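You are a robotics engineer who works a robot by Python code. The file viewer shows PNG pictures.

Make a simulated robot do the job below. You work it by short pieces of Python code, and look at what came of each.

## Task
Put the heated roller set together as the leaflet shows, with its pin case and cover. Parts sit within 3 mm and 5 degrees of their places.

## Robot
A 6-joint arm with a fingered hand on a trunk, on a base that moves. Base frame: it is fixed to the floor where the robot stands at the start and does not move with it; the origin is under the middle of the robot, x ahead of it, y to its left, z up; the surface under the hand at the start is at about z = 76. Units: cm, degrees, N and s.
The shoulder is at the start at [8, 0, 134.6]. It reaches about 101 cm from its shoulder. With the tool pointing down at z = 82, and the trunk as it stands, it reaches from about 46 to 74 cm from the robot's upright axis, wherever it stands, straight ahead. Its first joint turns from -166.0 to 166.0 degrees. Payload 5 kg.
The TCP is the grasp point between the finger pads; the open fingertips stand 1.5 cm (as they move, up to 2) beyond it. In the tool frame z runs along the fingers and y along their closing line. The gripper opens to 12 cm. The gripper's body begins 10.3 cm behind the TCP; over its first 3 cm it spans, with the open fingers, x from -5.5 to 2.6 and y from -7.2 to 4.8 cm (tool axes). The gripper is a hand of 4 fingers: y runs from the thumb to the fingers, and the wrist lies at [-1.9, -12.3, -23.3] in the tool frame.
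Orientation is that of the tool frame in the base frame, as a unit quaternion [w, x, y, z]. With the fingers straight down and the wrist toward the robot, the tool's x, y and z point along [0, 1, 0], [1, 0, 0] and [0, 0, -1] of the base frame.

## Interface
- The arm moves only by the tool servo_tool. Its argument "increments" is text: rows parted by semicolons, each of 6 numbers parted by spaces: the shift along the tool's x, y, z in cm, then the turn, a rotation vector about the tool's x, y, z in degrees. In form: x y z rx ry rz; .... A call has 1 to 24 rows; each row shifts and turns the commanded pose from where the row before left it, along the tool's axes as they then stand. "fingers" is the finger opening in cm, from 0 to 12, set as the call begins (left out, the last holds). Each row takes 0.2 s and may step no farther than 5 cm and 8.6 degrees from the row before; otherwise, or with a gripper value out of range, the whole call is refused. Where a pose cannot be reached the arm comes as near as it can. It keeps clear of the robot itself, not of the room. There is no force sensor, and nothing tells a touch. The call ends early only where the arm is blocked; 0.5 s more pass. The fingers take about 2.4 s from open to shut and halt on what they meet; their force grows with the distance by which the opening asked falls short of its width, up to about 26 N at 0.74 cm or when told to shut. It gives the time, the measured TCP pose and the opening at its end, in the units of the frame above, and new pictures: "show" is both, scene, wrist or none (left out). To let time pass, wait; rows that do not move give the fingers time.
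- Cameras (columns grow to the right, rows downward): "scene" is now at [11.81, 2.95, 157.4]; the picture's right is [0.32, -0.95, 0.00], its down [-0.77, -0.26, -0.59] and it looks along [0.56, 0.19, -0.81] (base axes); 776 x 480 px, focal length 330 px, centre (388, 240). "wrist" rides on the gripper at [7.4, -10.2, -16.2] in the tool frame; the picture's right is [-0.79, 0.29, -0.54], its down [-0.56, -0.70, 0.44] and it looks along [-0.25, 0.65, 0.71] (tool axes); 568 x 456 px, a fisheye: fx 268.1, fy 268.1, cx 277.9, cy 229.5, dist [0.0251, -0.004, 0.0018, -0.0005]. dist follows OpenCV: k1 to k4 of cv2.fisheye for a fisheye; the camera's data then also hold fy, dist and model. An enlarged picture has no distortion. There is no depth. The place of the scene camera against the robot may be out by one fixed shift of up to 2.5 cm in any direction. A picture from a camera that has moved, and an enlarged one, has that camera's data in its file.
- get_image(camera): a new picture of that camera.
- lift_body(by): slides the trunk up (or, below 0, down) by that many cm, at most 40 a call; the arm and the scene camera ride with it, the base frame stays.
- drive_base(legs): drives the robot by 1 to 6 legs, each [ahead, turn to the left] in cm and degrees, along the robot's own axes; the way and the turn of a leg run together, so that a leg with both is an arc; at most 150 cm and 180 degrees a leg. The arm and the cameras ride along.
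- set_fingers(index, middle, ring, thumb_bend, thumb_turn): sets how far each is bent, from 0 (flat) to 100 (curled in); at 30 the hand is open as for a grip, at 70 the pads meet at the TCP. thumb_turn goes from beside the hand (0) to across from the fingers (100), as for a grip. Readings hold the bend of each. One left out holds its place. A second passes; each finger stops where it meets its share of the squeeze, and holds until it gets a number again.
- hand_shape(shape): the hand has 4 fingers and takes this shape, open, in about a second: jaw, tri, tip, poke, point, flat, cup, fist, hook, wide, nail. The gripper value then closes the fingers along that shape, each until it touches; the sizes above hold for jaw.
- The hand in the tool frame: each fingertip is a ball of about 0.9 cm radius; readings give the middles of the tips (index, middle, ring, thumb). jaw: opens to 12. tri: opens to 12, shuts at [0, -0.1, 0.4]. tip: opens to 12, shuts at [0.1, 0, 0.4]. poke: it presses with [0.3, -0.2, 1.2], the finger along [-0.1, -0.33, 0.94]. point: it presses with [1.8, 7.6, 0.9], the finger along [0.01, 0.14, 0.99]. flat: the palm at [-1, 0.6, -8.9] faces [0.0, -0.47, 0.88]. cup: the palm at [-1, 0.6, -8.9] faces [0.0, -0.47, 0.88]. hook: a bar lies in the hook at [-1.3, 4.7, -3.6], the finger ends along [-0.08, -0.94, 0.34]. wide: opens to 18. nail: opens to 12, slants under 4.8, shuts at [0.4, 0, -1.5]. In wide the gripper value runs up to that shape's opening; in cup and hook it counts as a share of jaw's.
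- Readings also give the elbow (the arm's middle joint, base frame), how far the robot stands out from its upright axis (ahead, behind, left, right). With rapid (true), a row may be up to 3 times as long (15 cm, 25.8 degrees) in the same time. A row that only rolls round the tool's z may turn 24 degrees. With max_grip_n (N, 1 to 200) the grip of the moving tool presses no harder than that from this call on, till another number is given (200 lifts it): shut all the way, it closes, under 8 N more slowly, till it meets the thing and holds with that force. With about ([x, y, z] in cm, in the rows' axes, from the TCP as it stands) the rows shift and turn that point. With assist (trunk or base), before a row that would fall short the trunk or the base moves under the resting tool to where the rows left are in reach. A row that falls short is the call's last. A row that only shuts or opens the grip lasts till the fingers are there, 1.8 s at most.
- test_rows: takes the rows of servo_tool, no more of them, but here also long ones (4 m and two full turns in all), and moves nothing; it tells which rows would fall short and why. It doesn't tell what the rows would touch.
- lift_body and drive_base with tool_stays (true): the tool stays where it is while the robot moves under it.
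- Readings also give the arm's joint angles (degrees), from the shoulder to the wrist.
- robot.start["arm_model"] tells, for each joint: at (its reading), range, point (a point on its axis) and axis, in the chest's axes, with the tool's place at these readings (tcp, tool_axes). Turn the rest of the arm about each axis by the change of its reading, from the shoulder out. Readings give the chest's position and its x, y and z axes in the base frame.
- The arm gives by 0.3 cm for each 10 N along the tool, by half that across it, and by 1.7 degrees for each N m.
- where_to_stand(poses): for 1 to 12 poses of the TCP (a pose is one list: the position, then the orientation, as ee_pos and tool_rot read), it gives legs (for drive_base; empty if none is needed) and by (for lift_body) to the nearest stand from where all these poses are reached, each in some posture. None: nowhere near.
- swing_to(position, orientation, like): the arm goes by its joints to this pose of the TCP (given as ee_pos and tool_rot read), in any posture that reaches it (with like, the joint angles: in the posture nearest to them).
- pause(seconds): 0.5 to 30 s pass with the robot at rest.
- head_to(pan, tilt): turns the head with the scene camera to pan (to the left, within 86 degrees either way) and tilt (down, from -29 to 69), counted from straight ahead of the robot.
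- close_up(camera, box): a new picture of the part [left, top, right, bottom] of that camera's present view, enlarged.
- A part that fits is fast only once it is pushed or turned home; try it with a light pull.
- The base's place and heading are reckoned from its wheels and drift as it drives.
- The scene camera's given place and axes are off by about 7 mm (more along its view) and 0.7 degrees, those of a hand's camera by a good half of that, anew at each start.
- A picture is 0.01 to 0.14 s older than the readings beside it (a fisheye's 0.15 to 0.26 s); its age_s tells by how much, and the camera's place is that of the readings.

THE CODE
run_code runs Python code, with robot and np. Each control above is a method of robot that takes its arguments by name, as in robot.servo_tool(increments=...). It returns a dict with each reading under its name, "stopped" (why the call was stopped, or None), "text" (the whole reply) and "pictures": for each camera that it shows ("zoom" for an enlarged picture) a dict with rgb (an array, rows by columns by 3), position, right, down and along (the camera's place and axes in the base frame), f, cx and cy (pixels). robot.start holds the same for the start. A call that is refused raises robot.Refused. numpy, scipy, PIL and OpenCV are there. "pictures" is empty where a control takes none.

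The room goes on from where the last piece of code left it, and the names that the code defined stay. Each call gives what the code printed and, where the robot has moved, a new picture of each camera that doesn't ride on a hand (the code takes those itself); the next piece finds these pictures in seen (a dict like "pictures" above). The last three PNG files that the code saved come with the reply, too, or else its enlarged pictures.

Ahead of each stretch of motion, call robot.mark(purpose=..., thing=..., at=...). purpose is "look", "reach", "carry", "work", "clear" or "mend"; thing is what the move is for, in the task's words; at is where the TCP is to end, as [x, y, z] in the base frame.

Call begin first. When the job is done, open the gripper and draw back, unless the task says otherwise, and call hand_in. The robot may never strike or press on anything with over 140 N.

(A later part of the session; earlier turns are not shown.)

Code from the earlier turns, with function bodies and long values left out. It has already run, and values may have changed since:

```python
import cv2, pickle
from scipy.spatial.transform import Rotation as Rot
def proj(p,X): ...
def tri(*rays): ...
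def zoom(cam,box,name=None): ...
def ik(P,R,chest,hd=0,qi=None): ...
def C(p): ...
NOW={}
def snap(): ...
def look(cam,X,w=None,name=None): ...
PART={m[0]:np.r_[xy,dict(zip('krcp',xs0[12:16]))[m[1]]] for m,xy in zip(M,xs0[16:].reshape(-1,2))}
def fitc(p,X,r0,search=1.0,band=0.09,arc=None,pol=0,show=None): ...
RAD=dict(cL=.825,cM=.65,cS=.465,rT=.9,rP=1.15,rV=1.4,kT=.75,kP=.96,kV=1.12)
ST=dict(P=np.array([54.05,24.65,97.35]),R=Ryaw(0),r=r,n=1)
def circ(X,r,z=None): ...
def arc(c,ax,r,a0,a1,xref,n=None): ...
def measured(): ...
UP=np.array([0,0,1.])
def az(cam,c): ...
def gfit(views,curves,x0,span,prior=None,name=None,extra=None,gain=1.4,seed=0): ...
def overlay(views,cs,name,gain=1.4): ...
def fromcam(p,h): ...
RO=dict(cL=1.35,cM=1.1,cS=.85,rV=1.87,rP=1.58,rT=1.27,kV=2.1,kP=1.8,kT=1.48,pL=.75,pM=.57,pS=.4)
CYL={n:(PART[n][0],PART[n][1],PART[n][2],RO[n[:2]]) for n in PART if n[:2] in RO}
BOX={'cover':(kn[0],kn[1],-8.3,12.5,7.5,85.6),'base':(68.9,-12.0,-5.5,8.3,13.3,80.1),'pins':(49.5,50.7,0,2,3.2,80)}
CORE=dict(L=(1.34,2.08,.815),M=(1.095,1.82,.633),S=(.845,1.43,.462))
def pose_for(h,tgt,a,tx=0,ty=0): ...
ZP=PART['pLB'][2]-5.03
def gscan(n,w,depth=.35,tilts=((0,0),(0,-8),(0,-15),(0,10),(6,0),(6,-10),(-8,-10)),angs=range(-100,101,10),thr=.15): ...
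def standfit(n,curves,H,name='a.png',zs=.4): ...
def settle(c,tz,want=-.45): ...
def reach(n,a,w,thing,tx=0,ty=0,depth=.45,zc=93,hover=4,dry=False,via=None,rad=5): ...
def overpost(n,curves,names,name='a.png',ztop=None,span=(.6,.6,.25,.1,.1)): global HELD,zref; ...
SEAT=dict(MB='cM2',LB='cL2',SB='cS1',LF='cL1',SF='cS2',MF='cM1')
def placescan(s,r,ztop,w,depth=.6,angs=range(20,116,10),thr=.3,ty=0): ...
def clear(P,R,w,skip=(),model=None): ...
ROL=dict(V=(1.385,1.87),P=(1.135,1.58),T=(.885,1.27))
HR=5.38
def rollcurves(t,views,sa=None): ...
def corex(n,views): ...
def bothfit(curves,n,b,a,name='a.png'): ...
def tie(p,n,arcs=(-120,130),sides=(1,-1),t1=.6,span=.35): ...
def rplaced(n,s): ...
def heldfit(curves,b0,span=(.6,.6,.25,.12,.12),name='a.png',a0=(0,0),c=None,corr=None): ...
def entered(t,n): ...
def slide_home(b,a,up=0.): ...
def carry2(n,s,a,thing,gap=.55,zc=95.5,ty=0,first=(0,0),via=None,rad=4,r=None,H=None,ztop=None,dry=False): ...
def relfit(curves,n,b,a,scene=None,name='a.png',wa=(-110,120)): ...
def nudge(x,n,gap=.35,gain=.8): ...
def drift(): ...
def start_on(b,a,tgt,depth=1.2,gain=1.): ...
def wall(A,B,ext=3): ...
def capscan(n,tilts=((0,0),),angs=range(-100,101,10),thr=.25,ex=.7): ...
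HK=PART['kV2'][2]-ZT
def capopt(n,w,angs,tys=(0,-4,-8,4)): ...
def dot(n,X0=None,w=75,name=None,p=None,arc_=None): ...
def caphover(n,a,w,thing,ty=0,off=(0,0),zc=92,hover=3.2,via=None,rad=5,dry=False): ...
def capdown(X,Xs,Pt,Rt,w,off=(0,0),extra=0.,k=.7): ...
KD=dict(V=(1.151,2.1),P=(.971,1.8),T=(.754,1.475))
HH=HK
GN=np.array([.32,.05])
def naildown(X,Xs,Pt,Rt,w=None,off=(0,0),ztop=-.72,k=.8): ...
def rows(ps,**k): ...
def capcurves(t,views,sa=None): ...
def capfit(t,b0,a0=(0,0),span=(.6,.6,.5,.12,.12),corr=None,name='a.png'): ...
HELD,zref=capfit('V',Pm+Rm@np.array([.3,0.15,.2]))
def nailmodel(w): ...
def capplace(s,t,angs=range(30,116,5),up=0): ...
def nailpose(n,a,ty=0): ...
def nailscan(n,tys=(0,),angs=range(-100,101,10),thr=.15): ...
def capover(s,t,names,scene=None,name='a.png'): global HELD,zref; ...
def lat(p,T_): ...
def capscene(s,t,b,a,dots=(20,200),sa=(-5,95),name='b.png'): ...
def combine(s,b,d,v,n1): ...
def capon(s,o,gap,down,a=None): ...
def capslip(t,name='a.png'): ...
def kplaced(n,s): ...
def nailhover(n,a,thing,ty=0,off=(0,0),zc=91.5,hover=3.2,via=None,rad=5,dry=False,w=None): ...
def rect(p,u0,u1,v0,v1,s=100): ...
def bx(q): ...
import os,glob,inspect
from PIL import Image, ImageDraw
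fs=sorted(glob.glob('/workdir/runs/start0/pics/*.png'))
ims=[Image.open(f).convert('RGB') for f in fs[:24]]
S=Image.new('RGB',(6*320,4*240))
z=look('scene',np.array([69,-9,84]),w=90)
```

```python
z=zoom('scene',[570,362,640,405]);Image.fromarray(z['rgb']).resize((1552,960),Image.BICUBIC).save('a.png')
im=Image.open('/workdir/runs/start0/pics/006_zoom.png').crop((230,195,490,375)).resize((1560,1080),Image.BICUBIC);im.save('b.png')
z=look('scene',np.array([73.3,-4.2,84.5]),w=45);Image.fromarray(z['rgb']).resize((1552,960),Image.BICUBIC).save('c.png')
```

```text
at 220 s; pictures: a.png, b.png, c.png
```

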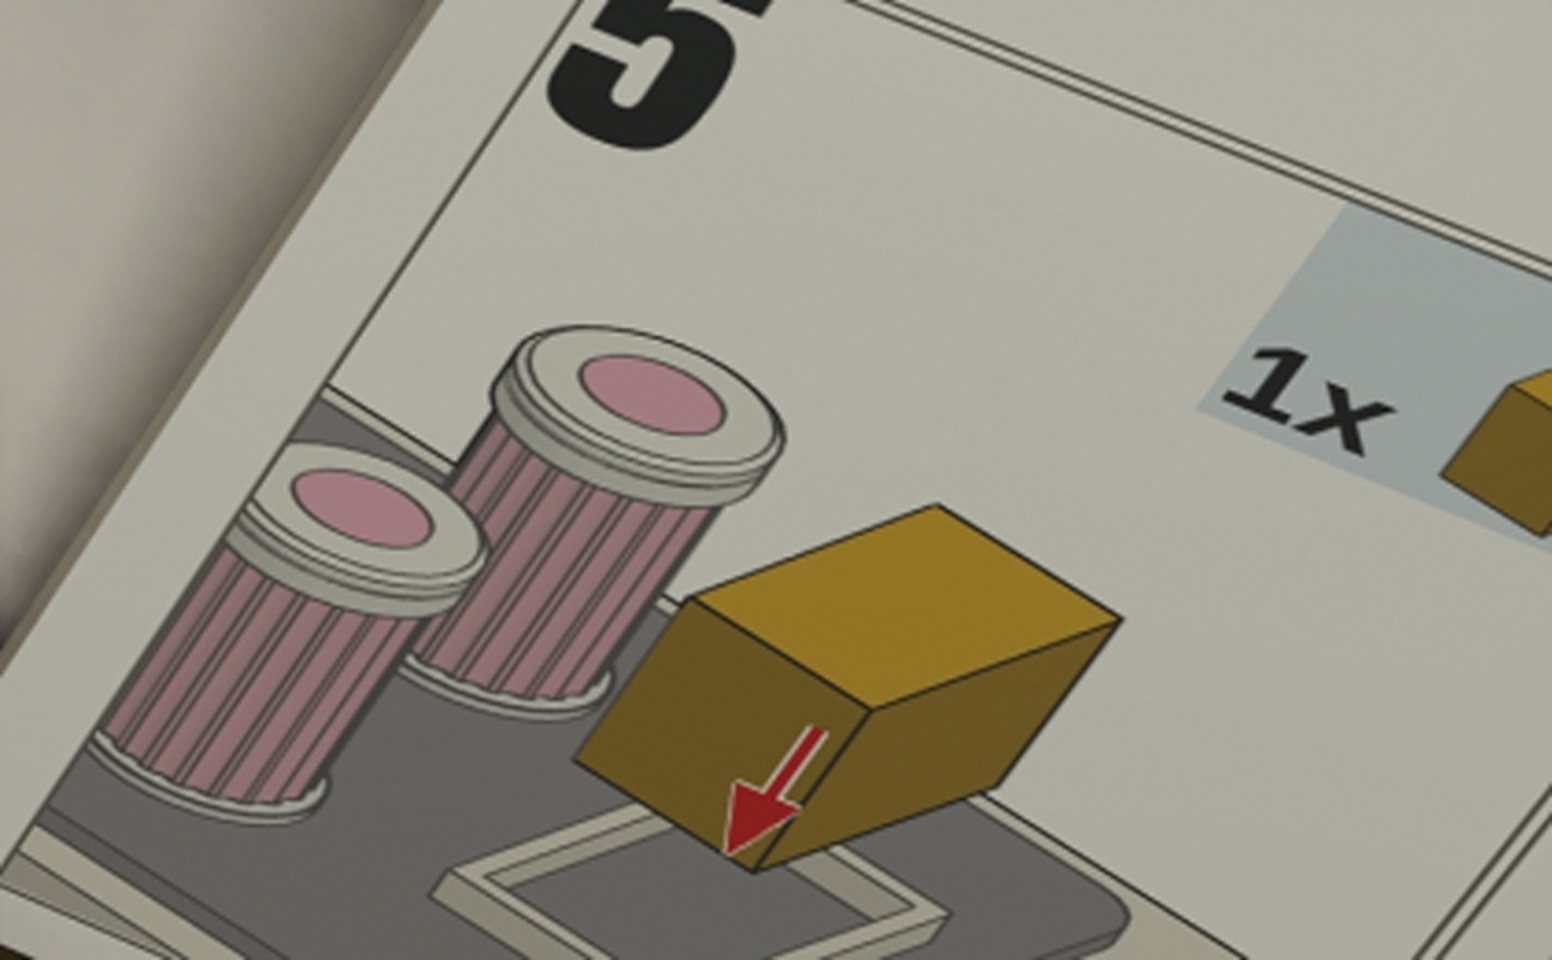

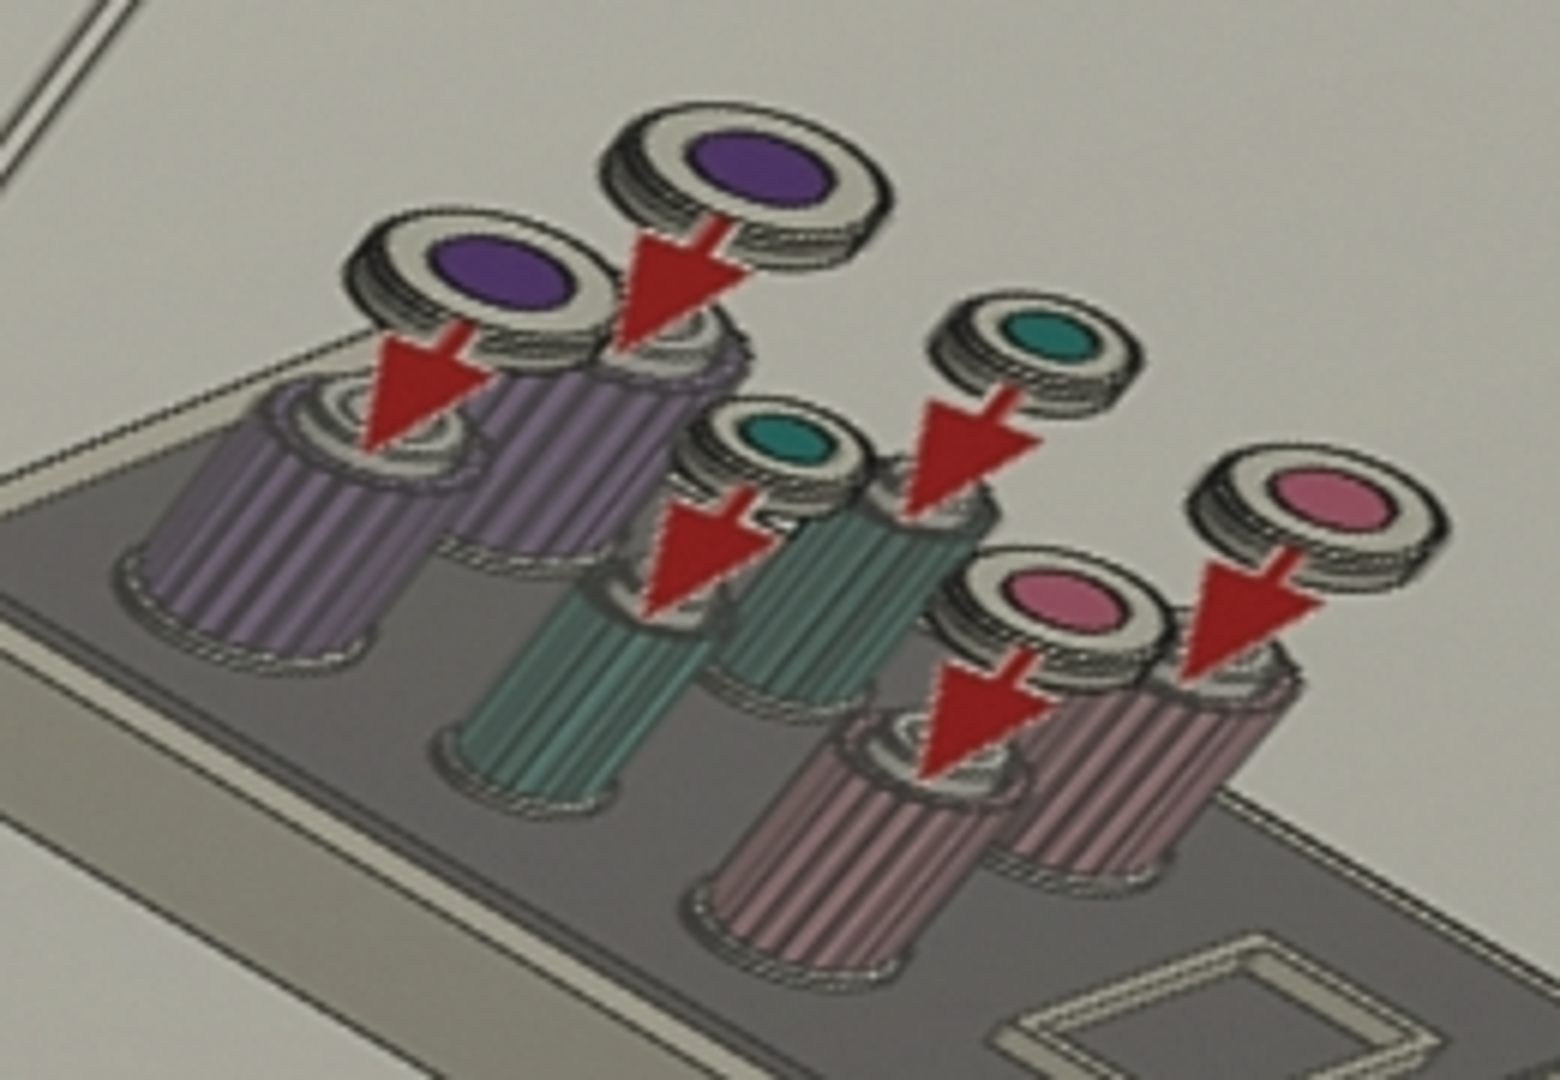

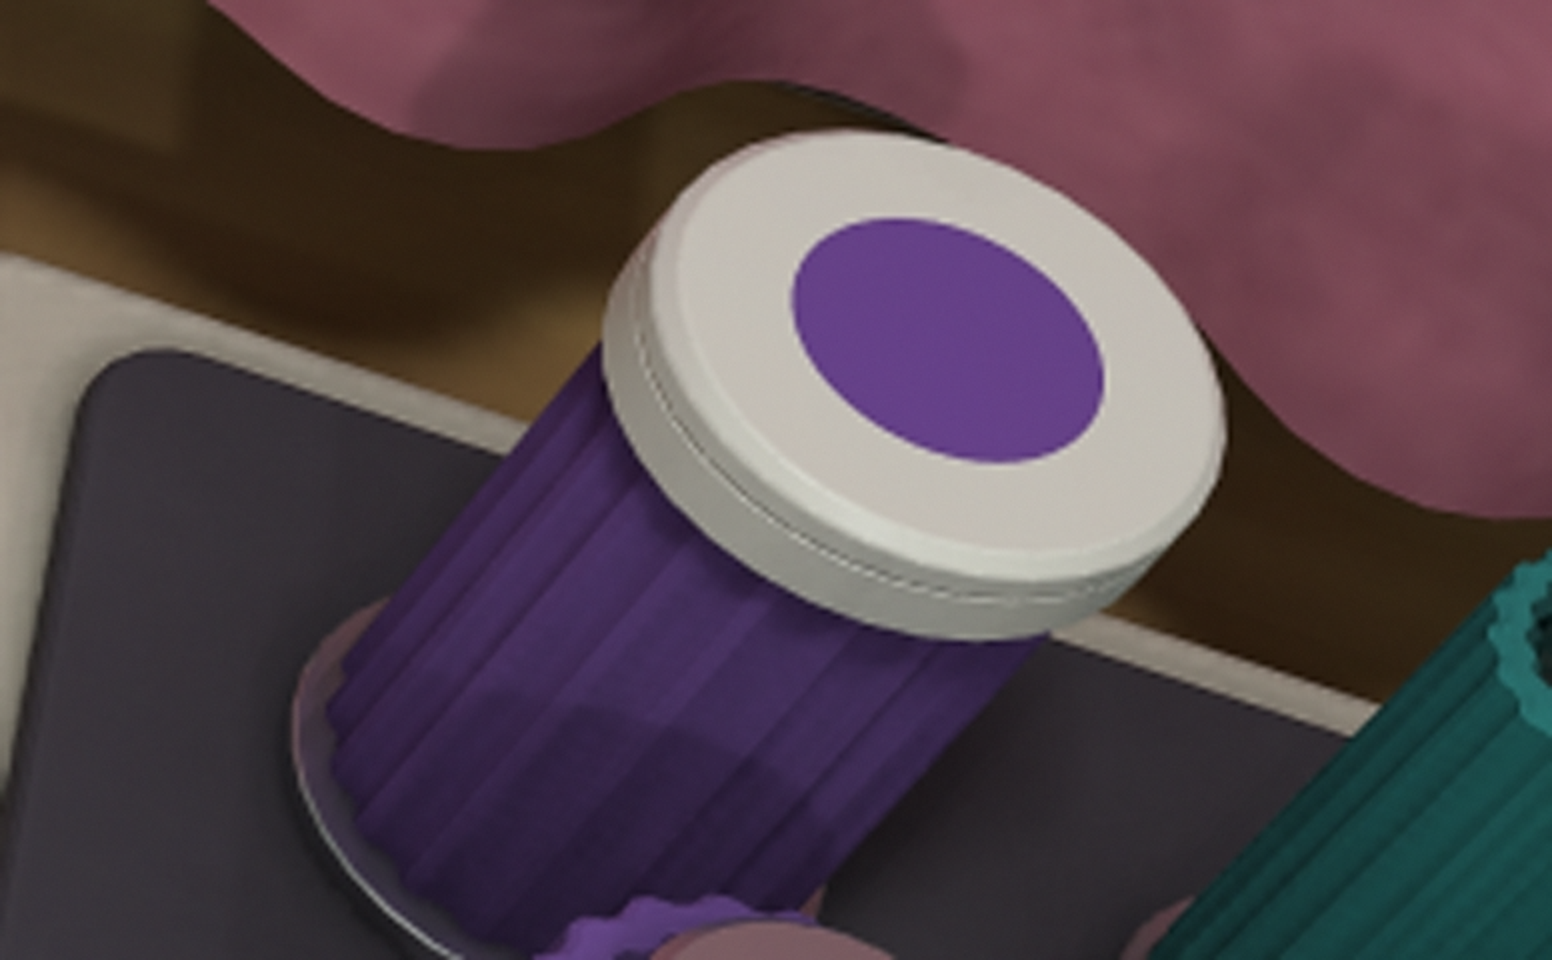

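```python
z=look('scene',np.array([73.3,-4.2,84.0]),w=50);p=C(z)
T_=PART['dLB'];print(T_,HR,HK,ZP,p['position'])
ro=ROL['V'][1]
cur=[circ(np.r_[T_[:2],ZP+.2+HR],ro),circ(np.r_[T_[:2],87.04],1.151),circ(np.r_[T_[:2],87.04-HK],2.1),circ(np.r_[T_[:2],ZP+.2],2.08)]
overlay([p],lambda k:cur,'a.png',2.)
im=z['rgb'].astype(float);im=np.clip((im/255)**.55*255,0,255).astype(np.uint8);Image.fromarray(im).resize((1552,960),Image.BICUBIC).save('b.png')
```

```text
[73.341 -4.233 86.466] 5.38 0.9710029918880139 80.04597768290395 [ 14.39   26.332 155.41 ]
at 220 s; pictures: a.png, b.png
```

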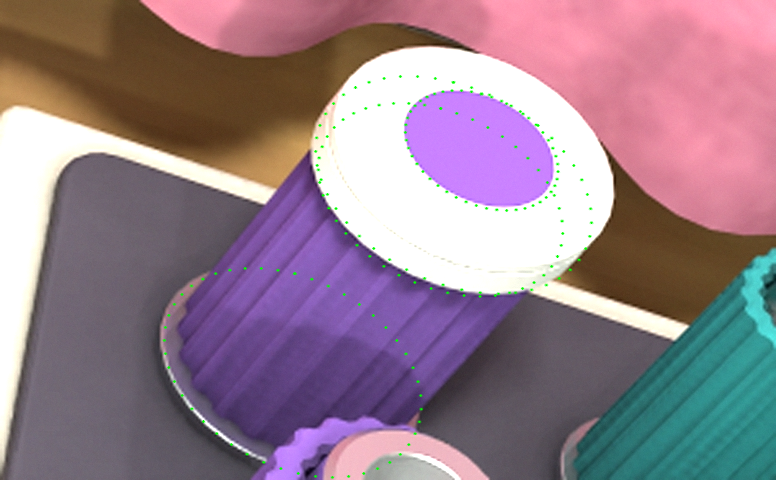

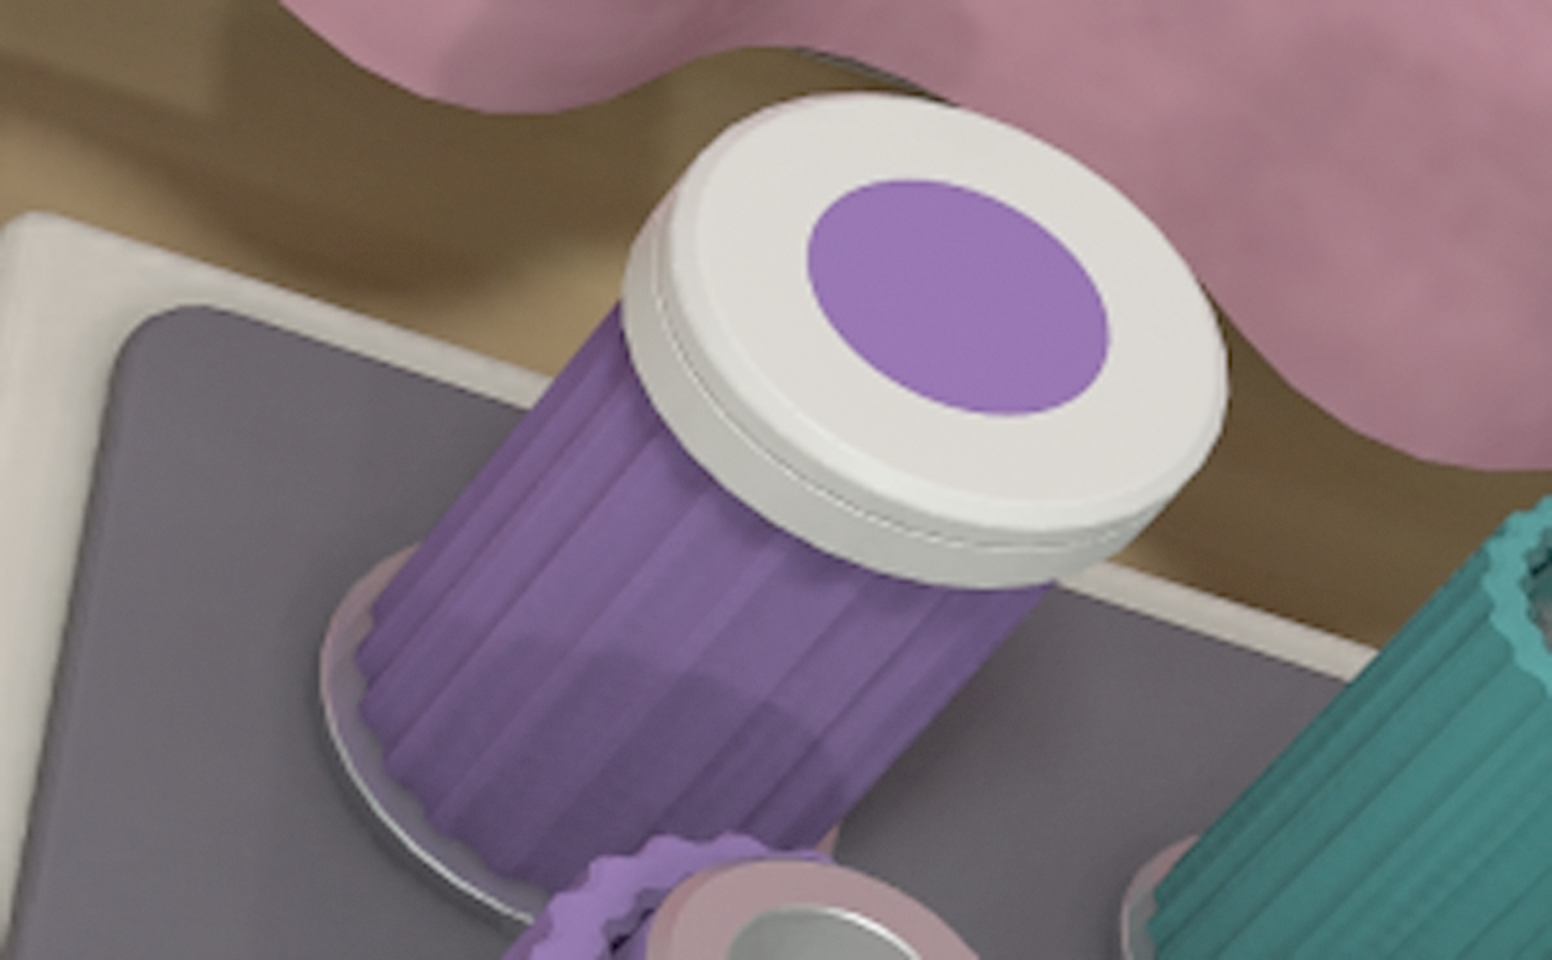

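```python
from scipy.ndimage import map_coordinates
def profile(p,c,r,zs,angs=np.linspace(-35,35,15)):
    e=p['position'][:2]-c[:2];a0=np.arctan2(e[1],e[0]);g=p['rgb'].astype(float).mean(2);out=[]
    for z_ in zs:
        X=np.c_[c[0]+r*np.cos(a0+np.radians(angs)),c[1]+r*np.sin(a0+np.radians(angs)),np.full(len(angs),z_)]
        uv=proj(p,X);out.append(map_coordinates(g,[uv[:,1],uv[:,0]],order=1).mean())
    return np.array(out)
def unwrap(p,c,r,z0,z1,n=400,A=85):
    e=p['position'][:2]-c[:2];a0=np.arctan2(e[1],e[0]);zs=np.linspace(z1,z0,n);an=a0+np.radians(np.linspace(-A,A,700))
    X=np.stack([np.broadcast_to(c[0]+r*np.cos(an),(n,700)),np.broadcast_to(c[1]+r*np.sin(an),(n,700)),np.broadcast_to(zs[:,None],(n,700))],-1)
    uv=proj(p,X.reshape(-1,3)).reshape(n,700,2).astype(np.float32)
    im=cv2.remap(p['rgb'],uv[...,0],uv[...,1],cv2.INTER_CUBIC);im=np.clip((im/255.)**.7*255,0,255).astype(np.uint8)
    for zz in np.arange(np.ceil(z0*5)/5,z1,.2):
        y=int((z1-zz)/(z1-z0)*(n-1));cv2.line(im,(0,y),(12,y),(255,0,0),1);cv2.line(im,(345,y),(355,y),(255,0,0),1);cv2.putText(im,'%.1f'%zz,(14,y+4),0,.4,(255,0,0),1)
    return im
z=look('scene',np.array([73.3,-4.2,85.5]),w=40);p=C(z)
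X,rr,e,im=fitc(p,np.r_[PART['dLB'][:2],87.04],1.151,.5,pol=1);print(X,rr,e)
a=unwrap(p,X,2.1,85.2,87.4)
z2=look('scene',np.array([66.6,-3.6,85.]),w=40);p2=C(z2)
X2,rr2,e2,im=fitc(p2,PART['dLF'],.815,.4,pol=1);print(X2,rr2,e2)
b=unwrap(p2,X2,1.87,84.8,87);c=unwrap(p2,X2,1.34,84.8,87);d=unwrap(p,np.r_[PART['dLB'][:2],0],1.87,84.8,87)
Image.fromarray(np.vstack([np.hstack([a,d]),np.hstack([b,c])])).save('a.png')
```

```text
[73.356 -4.195 87.04 ] 1.1396116671388559 0.004568301024804868
[66.637 -3.588 86.466] 0.8002862584289464 0.005987314549764424
at 220 s; pictures: a.png
```

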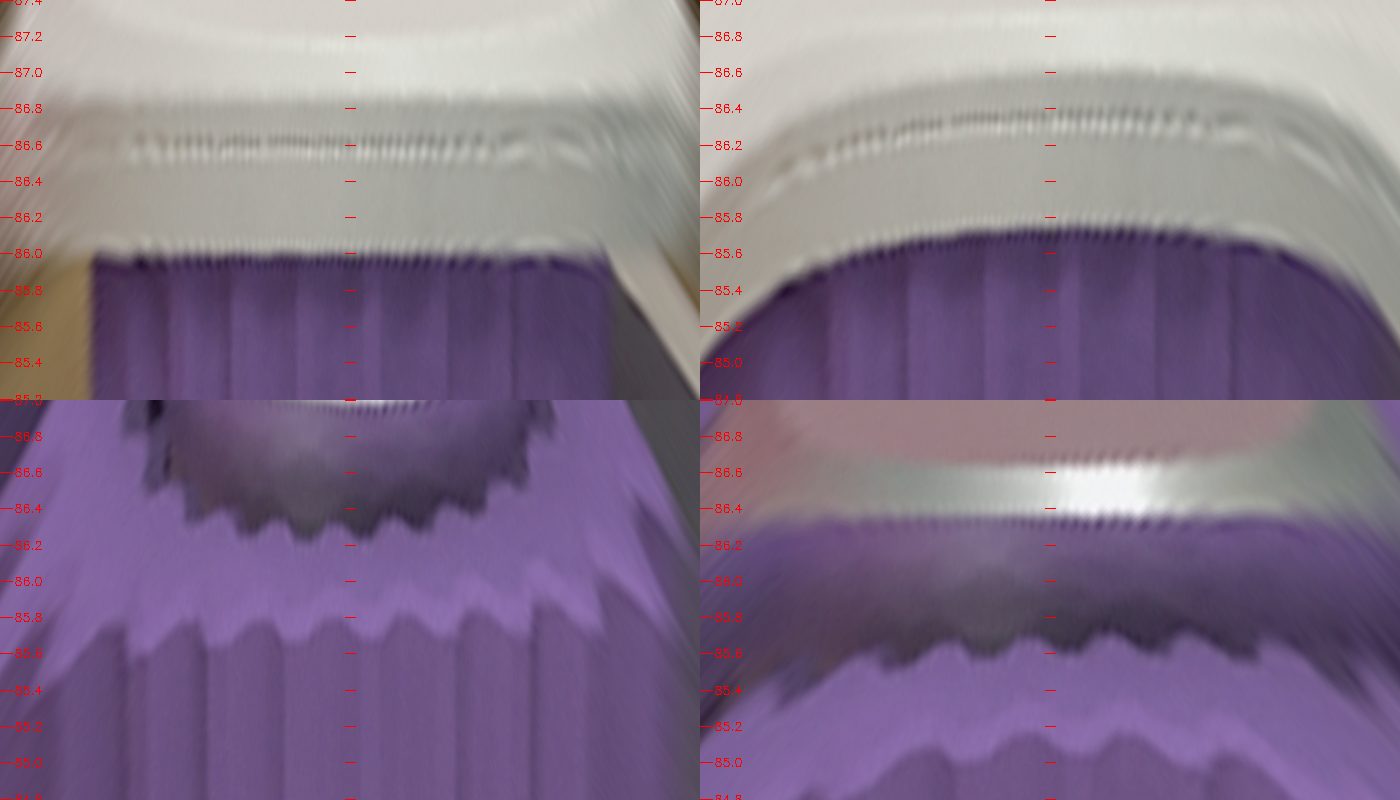

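```python
HK=1.0
snap();X,Xs,Pt,Rt=dot('kV1',w=110,name='a.png')
print(ST['P'],GN,drift())
```

```text
dot on plane [-0.113  0.017  0.   ] by size [ 0.007 -0.096 -0.254] e 0.003 | tool [ 0.251 -0.165  2.648] hand [ 0.236 -0.057  0.262]
[74.941 44.957 79.524] [0.32 0.05] [-0.126  0.01 ]
at 220 s; pictures: a.png
```

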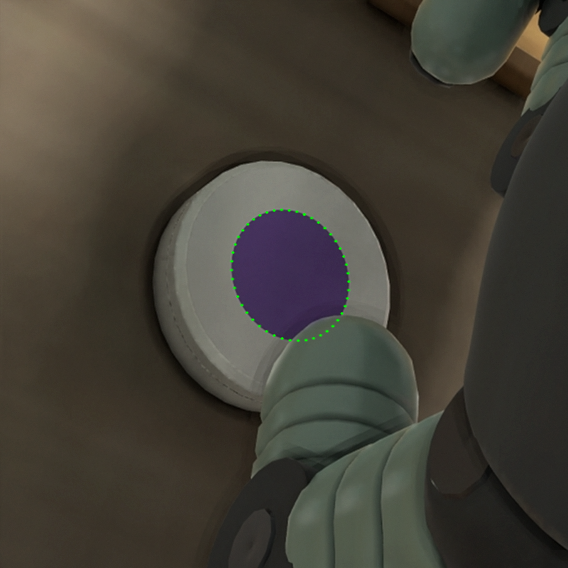

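```python
robot.mark(purpose='reach',thing='second purple cap',at=list(ST['P']-[0,0,3.3]))
naildown(X,Xs,Pt,Rt,ztop=-.6)
X,Xs,Pt,Rt=dot('kV1',w=110,name='a.png');print(np.array(ST['r']['ee_pos'])-ST['P'])
```

```text
down 3.2477209685975525 side [-0.123  0.01   0.   ]
t 221.7 at [74.93 44.96 76.41] err [ 0.113 -0.007  0.134] [ 0.161 -0.014  0.022] w 4.84 chest z 134.57 
[[0.28, 3.34, -1.52], [-1.13, -0.38, -5.58], [-3.33, -0.91, -6.55], [0.22, -3.41, -1.58]]
dot on plane [-0.164  0.222  0.   ] by size [ 0.018  0.054 -0.313] e 0.001 | tool [ 0.304  0.031 -0.585] hand [0.168 0.09  0.219]
[ 0.113 -0.007  0.134]
at 222 s; pictures: scene, a.png
```

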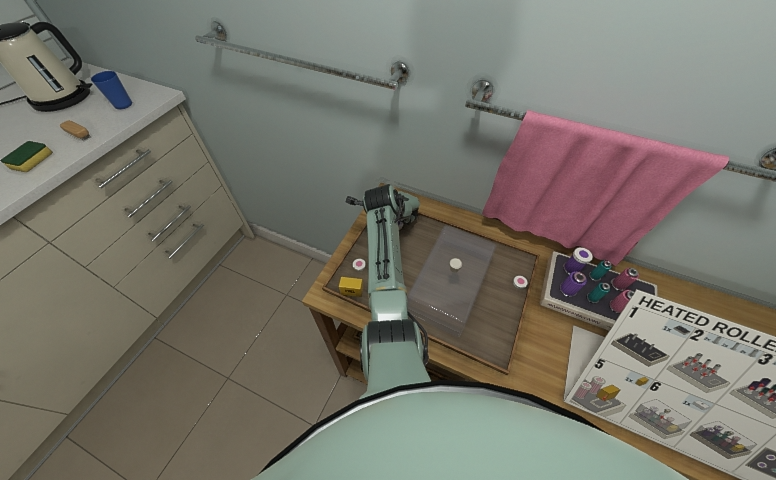

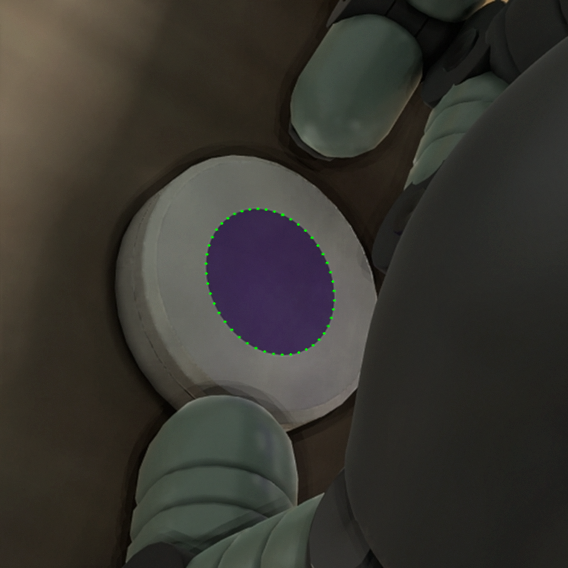

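```python
def pinch(t,n,thing,slot,dn=.12,nrow=5):
    global HELD,zref
    P0,R0=ST['P'].copy(),ST['R']
    rows([(P0-[0,0,dn],R0)]*nrow,fingers=0,max_grip_n=5)
    robot.mark(purpose='carry',thing=thing,at=list(PART['d'+slot]))
    rows([(P0+[0,0,h],R0) for h in (.6,1.4,2.2)]);snap()
    Pm,Rm=measured()[:2];HELD,zref=capfit(t,Pm+Rm@np.array([.3,.15,.2]))
pinch('V','kV1','second purple cap','LF',dn=.25)
```

```text
t 223.2 at [74.84 45.01 76.12] err [0.023 0.043 0.094] [ 0.235 -0.102  0.022] w 3.68 chest z 134.57 
tips [0.28, 2.68, -1.42] [0.33, -2.9, -1.72]
t 224.2 at [74.85 44.82 78.89] err [ 0.033 -0.147  0.414] [ 0.235 -0.102  0.022] w 3.67 chest z 134.57 
tips [0.28, 2.68, -1.42] [0.32, -2.84, -1.64]
cap [74.842 45.231 79.005] tilt [ 0.8 -0.7] score 2.30 | tool [ 0.428  0.031 -0.142] [-0.003  0.015 -1.   ]
at 224 s; pictures: scene, a.png
```

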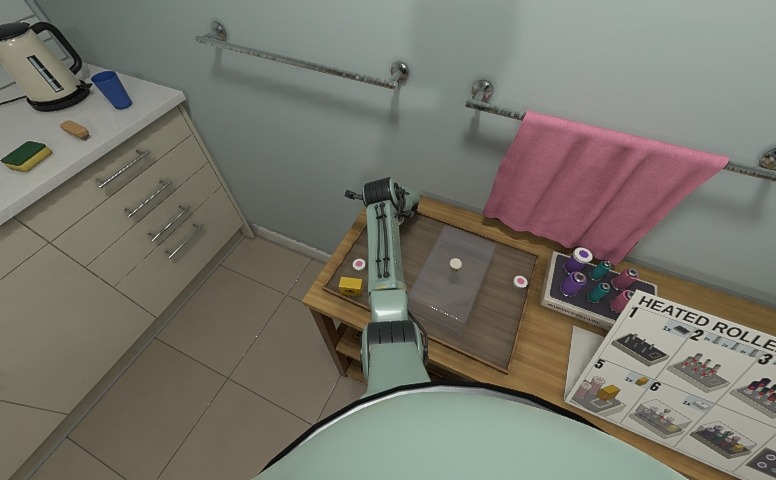

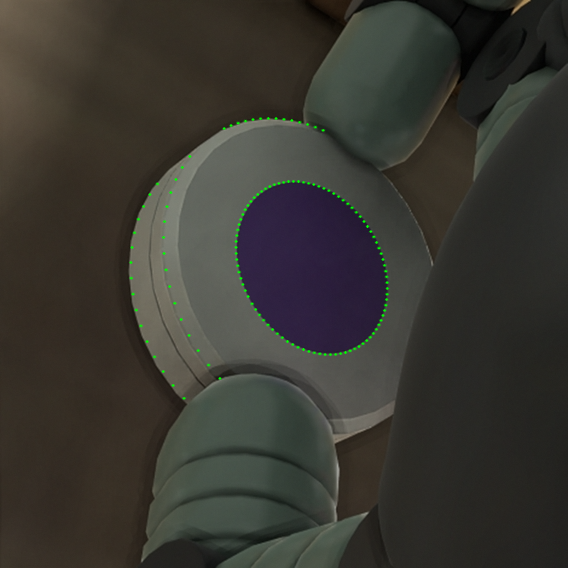

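```python
print(HH)
for a_ in (45,50,55,60,65,70):
    P,R=pose_for(HELD,PART['dLF']-[0,0,.6],a_,0,0);print(a_,clear(P,R,4.8,('kV1',SEAT['LF'],'rLF')),ik(P,R,np.array(ST['r']['chest position']))[1])
wp=carry2('kV1','LF',55,'second purple cap',zc=91,gap=.6,rad=5,dry=True)
```

```text
0.9710029918880139
45 (np.float64(0.8998989562945492), 'cS2') 3.2794328825321414e-14
50 (np.float64(0.9229285813681538), 'cS2') 1.4921397450962104e-13
55 (np.float64(0.9908590276545781), 'cS2') 3.591824391278895e-14
60 (np.float64(1.1163404137911694), 'cS2') 2.3447910280083306e-13
65 (np.float64(1.1111476054903724), 'cS2') 3.765876499528531e-13
70 (np.float64(0.9162856168679407), 'cS2') 1.0444978215673473e-12
rows 18 ik err 0.00 leaflet 17.4 maxstep 6 [ 21.  21.   0.  96. -20. -85.  30.]
path clear [] min 2.1
at 224 s; pictures: none, as the robot has not moved
```

```python
carry2('kV1','LF',55,'second purple cap',zc=91,gap=.6,rad=5)
Image.fromarray(NOW['wrist']['rgb']).resize((1136,912),Image.LANCZOS).save('c.png')
b,a,d=capover('LF','V',['dSB','dSF','dMB','dMF'])
v,n1=capscene('LF','V',b,a,dots=(-30,150));o=combine('LF',b,d,v,n1)
```

```text
rows 18 ik err 0.00 leaflet 17.4 maxstep 6 [ 21.  21.   0.  96. -20. -85.  30.]
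path clear [] min 2.1
t 228.2 at [66.12 -3.74 86.63] err [-0.126  0.061 -0.295] [0.304 0.094 0.023] w 3.67 chest z 134.57 
pnp [] [0. 0. 0. 0. 0. 0.] 0
rigid guess [-0.225  0.034  0.324] [ 0.002 -0.004  1.   ]
cap [66.393 -3.516 86.812] tilt [ 0.5 -0.5] score 2.44 | tool [ 0.447  0.01  -0.164] [ 0.     0.024 -1.   ]
refit [-0.221  0.063  0.346] [ 0.009 -0.009  1.   ]
tie [-0.118  0.324] 2.09 -> offset [-0.103 -0.262  0.346] drift [ 0.076 -0.079]
scene [-0.124 -0.155] 1.41 lateral 0.196 [-0.498 -0.867]
wrist [-0.103 -0.262] combined [-0.11  -0.164] scene along 0.01658733566990202
at 228 s; pictures: scene, c.png, a.png, b.png
```

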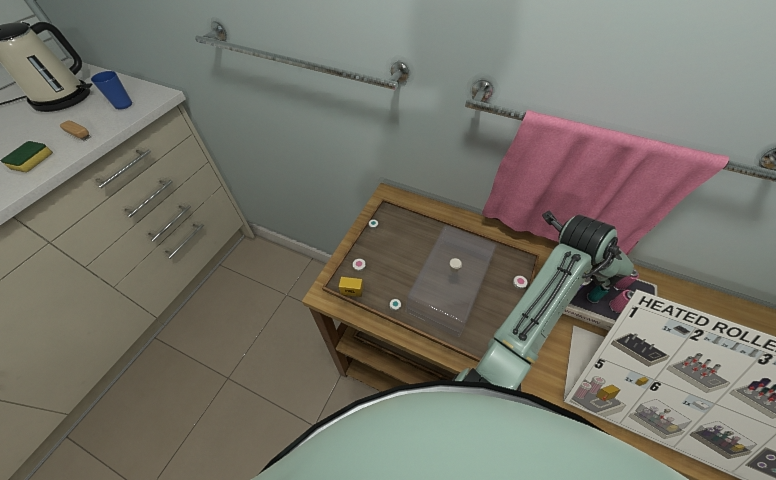

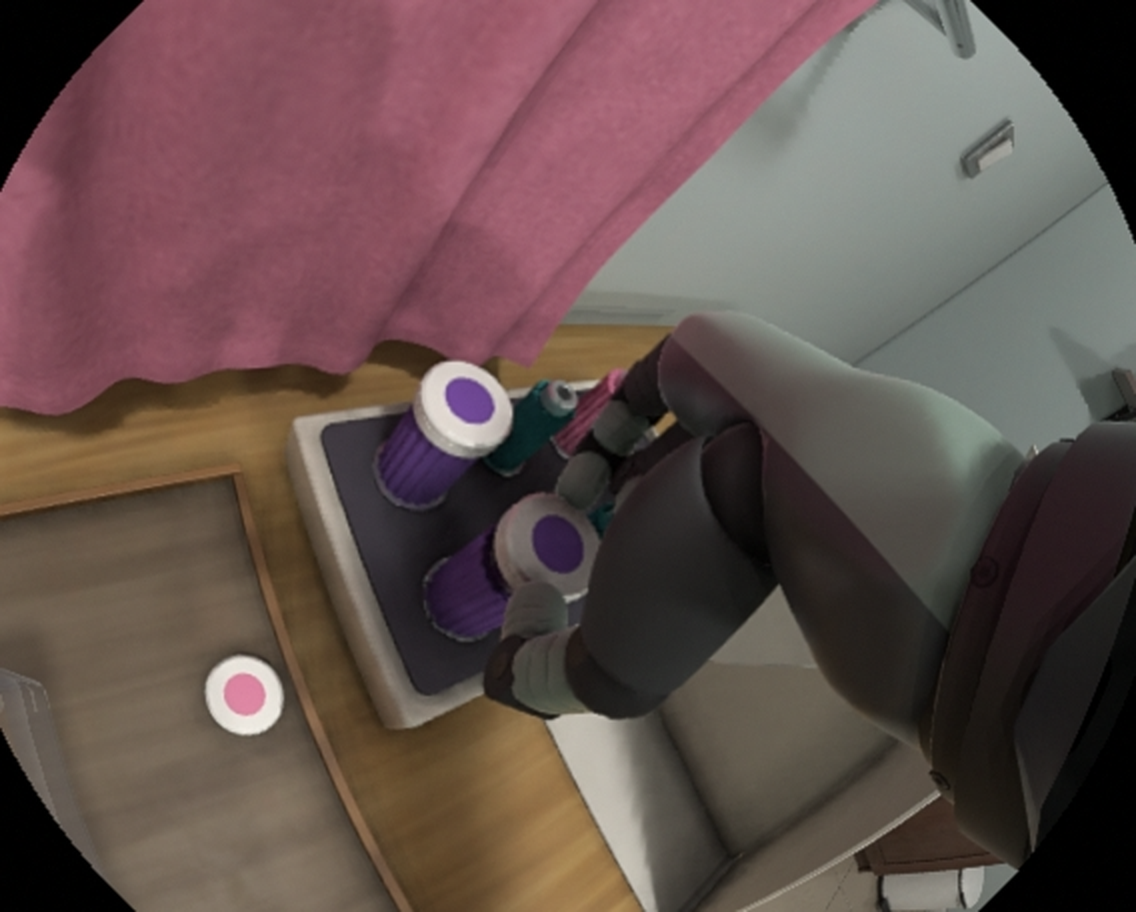

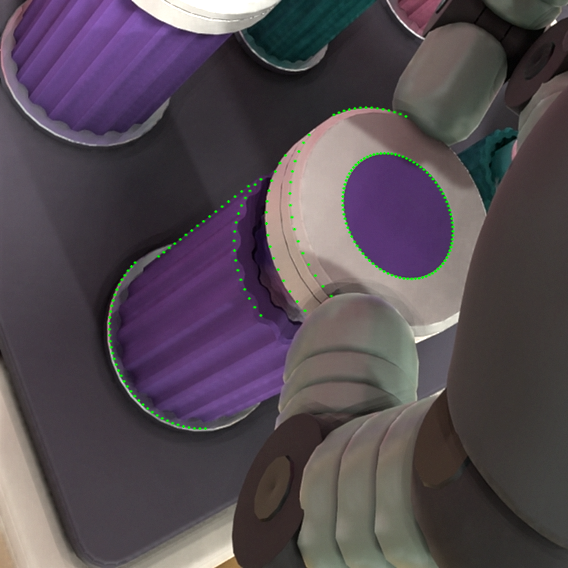

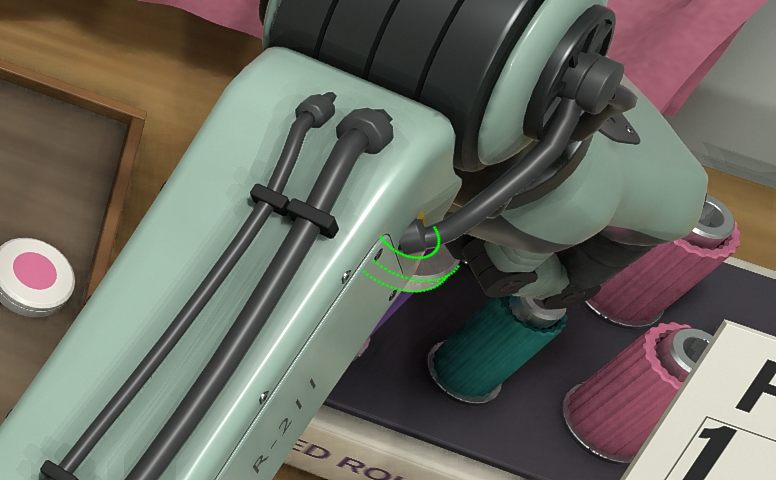

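```python
z=look('wrist',PART['dLB']+[-2,-2,-3],w=130);Image.fromarray(z['rgb']).resize((1136,1136),Image.BICUBIC).save('a.png')
```

```text
at 228 s; pictures: a.png
```

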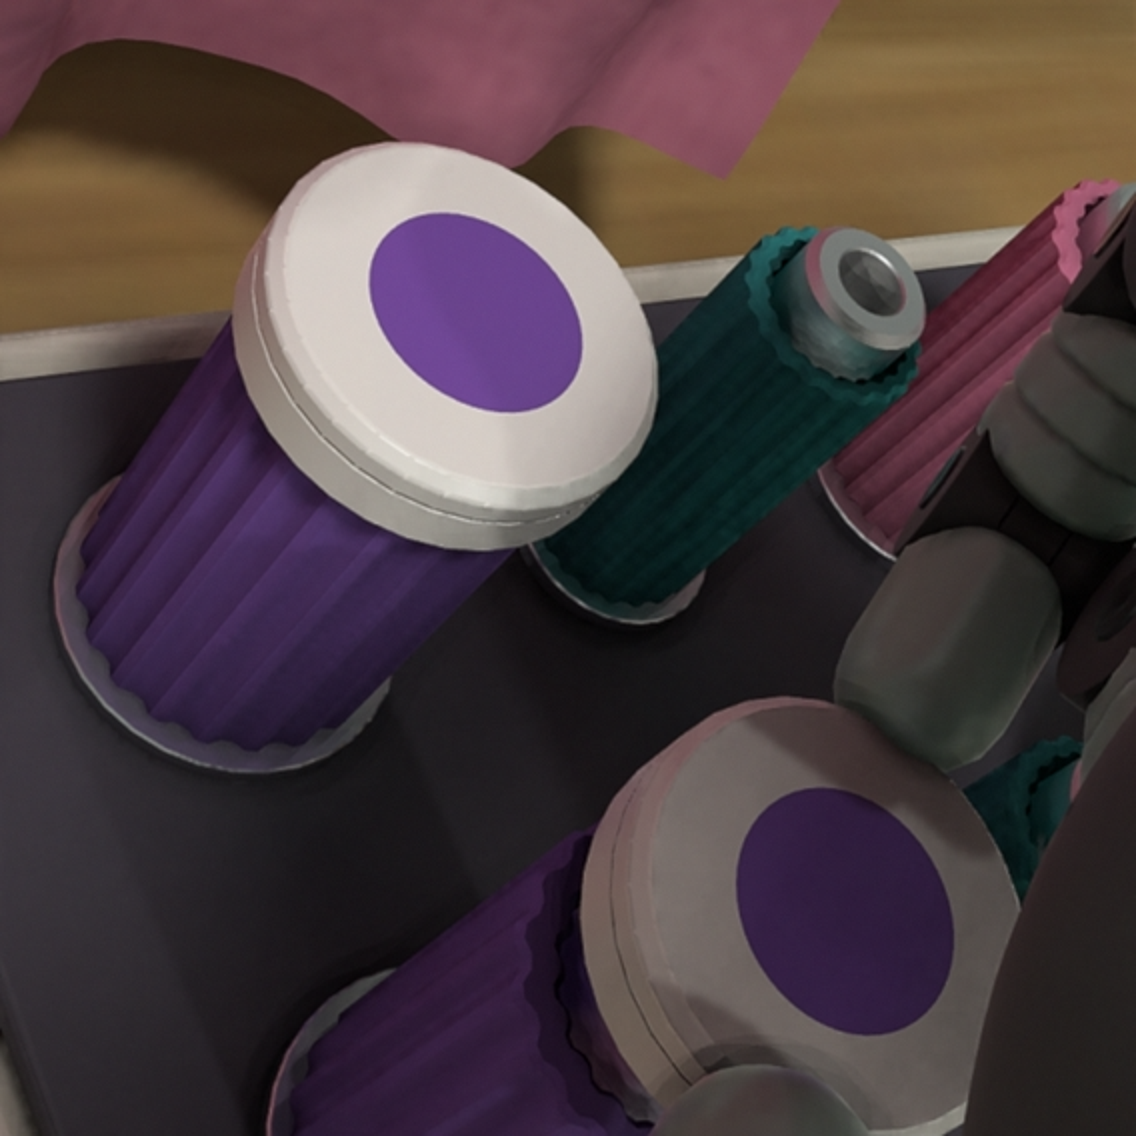

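```python
def flange(s,cam,a0=-75,a1=75):
    f=np.r_[PART['d'+s][:2],ZP+.2];return arc(f,UP,CORE[s[0]][1],a0,a1,az(cam.copy(),f),36)
def hole(s,cam): return arc(PART['d'+s],UP,RAD['d'+s[0]],0,350,np.array([1.,0,0]),36)
def wfit(items,name='a.png',extra=0,span=(.6,.6,.4,.012,.012,.012),prior=(.3,.3,.25,.006,.006,.006)):
    """items: (centre, zoom width, function(cam,extra)->list of curves). returns map from seen to true coordinates"""
    V=[C(look('wrist',c,w=w)) for c,w,_ in items];cam=V[0]['position'];c0=Pm_=measured()[0]
    def T(v,X): return c0+v[:3]+(X-c0)@Rot.from_rotvec(v[3:6]).as_matrix().T
    base=[f(cam) for _,_,f in items]
    cur=lambda v,k:[(T(v,S_),0) for S_ in base[k]]
    v,sc=gfit(V,cur,np.zeros(6),span,prior=prior,name=name,gain=1.3);Rm=Rot.from_rotvec(v[3:6]).as_matrix()
    print('pose',v[:3],np.degrees(v[3:]).round(2),'%.2f'%sc)
    return (lambda X:c0+(X-c0-v[:3])@Rm),Rm,v
KLB=X2*0+np.array([73.356,-4.195,87.04])
items=[(np.r_[PART['dLB'][:2],ZP+.2],70,lambda c:[flange('LB',c)]),
       (np.r_[PART['dLF'][:2],ZP+.2],70,lambda c:[flange('LF',c,-80,70)]),
       (np.r_[PART['dSB'][:2],ZP+3],75,lambda c:[flange('SB',c,-45,80),hole('SB',c)]),
       (PART['kP2'],60,lambda c:[circ(PART['kP2'],.971)])]
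inv,Rm_,v_=wfit(items)
b0,a0=fromcam(C(NOW['wrist']),HELD);b=inv(b0);a=Rm_.T@a0;print('offset',b-PART['dLF'],a)
q=C(look('wrist',KLB,w=70));Xk,rr,e,im=fitc(q,KLB,1.151,.7,pol=1);Xs=q['position']+(Xk-q['position'])*1.151/rr
o1,o2=inv(q['position']),inv(Xk);print('LB cap by size',inv(Xs),'tri',tri((o1,(o2-o1)/np.linalg.norm(o2-o1)),(p['position'],(KLB-p['position'])/np.linalg.norm(KLB-p['position']))),q['position'])
```

```text
pose [-0.091  0.228 -0.332] [-0.34  0.17 -0.22] 2.28
offset [-0.132 -0.167  0.68 ] [ 0.006 -0.015  1.   ]
LB cap by size [73.389 -4.281 86.937] tri (array([73.331, -4.181, 87.065]), [0.0025412256030000854, 0.0025412256029947082]) [ 65.765   9.097 102.832]
at 228 s; pictures: a.png
```

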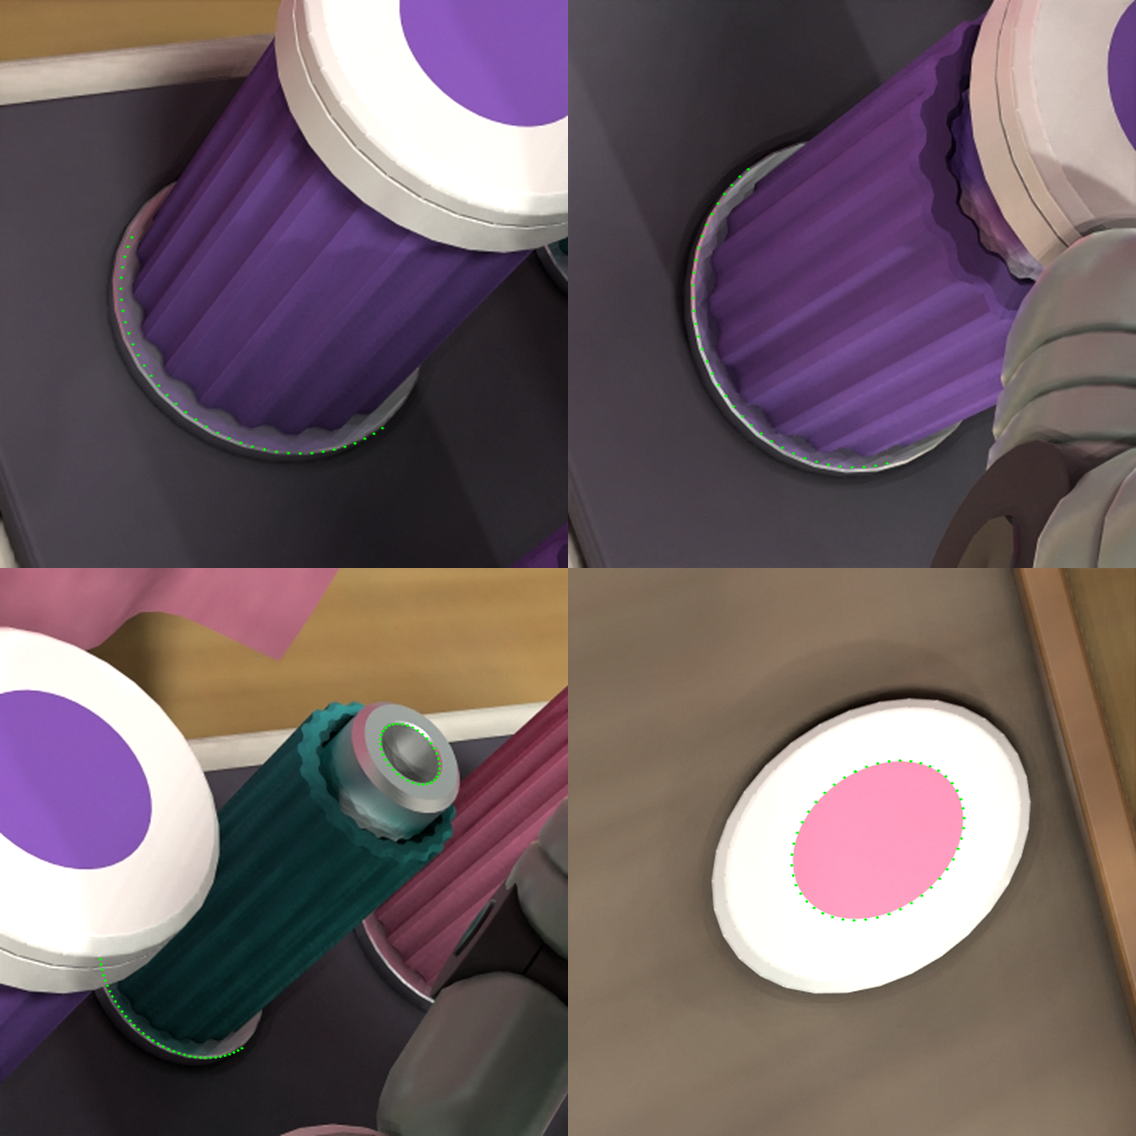

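```python
o=np.array([-.12,-.165]);z0=measured()[0][2]
capon('LF',o,.6,.6,a);print('sank',z0-measured()[0][2])
b2,a2=capslip('V')
inv,Rm_,v_=wfit(items,name='b.png');print('offset',inv(b2)-PART['dLF'],Rm_.T@a2)
```

```text
t 229.4 at [66.1  -3.62 85.85] err [-0.191 -0.061  0.126] [ 0.113  0.007 -0.086] w 3.68 chest z 134.67 
tips [0.28, 2.68, -1.42] [0.32, -2.84, -1.64]
sank 0.7800000000000011
cap [66.602 -3.221 86.138] tilt [ 0.5 -0.4] score 2.49 | tool [ 0.415  0.013 -0.24 ] [-0.002  0.041 -0.999]
slip [-0.026 -0.02   0.076] tilt change [ 0.467 -0.882]
pose [-0.025  0.232  0.008] [-0.28 -0.01 -0.19] 2.30
offset [ 0.013  0.126 -0.335] [ 0.01  -0.011  1.   ]
at 229 s; pictures: scene, a.png, b.png
```

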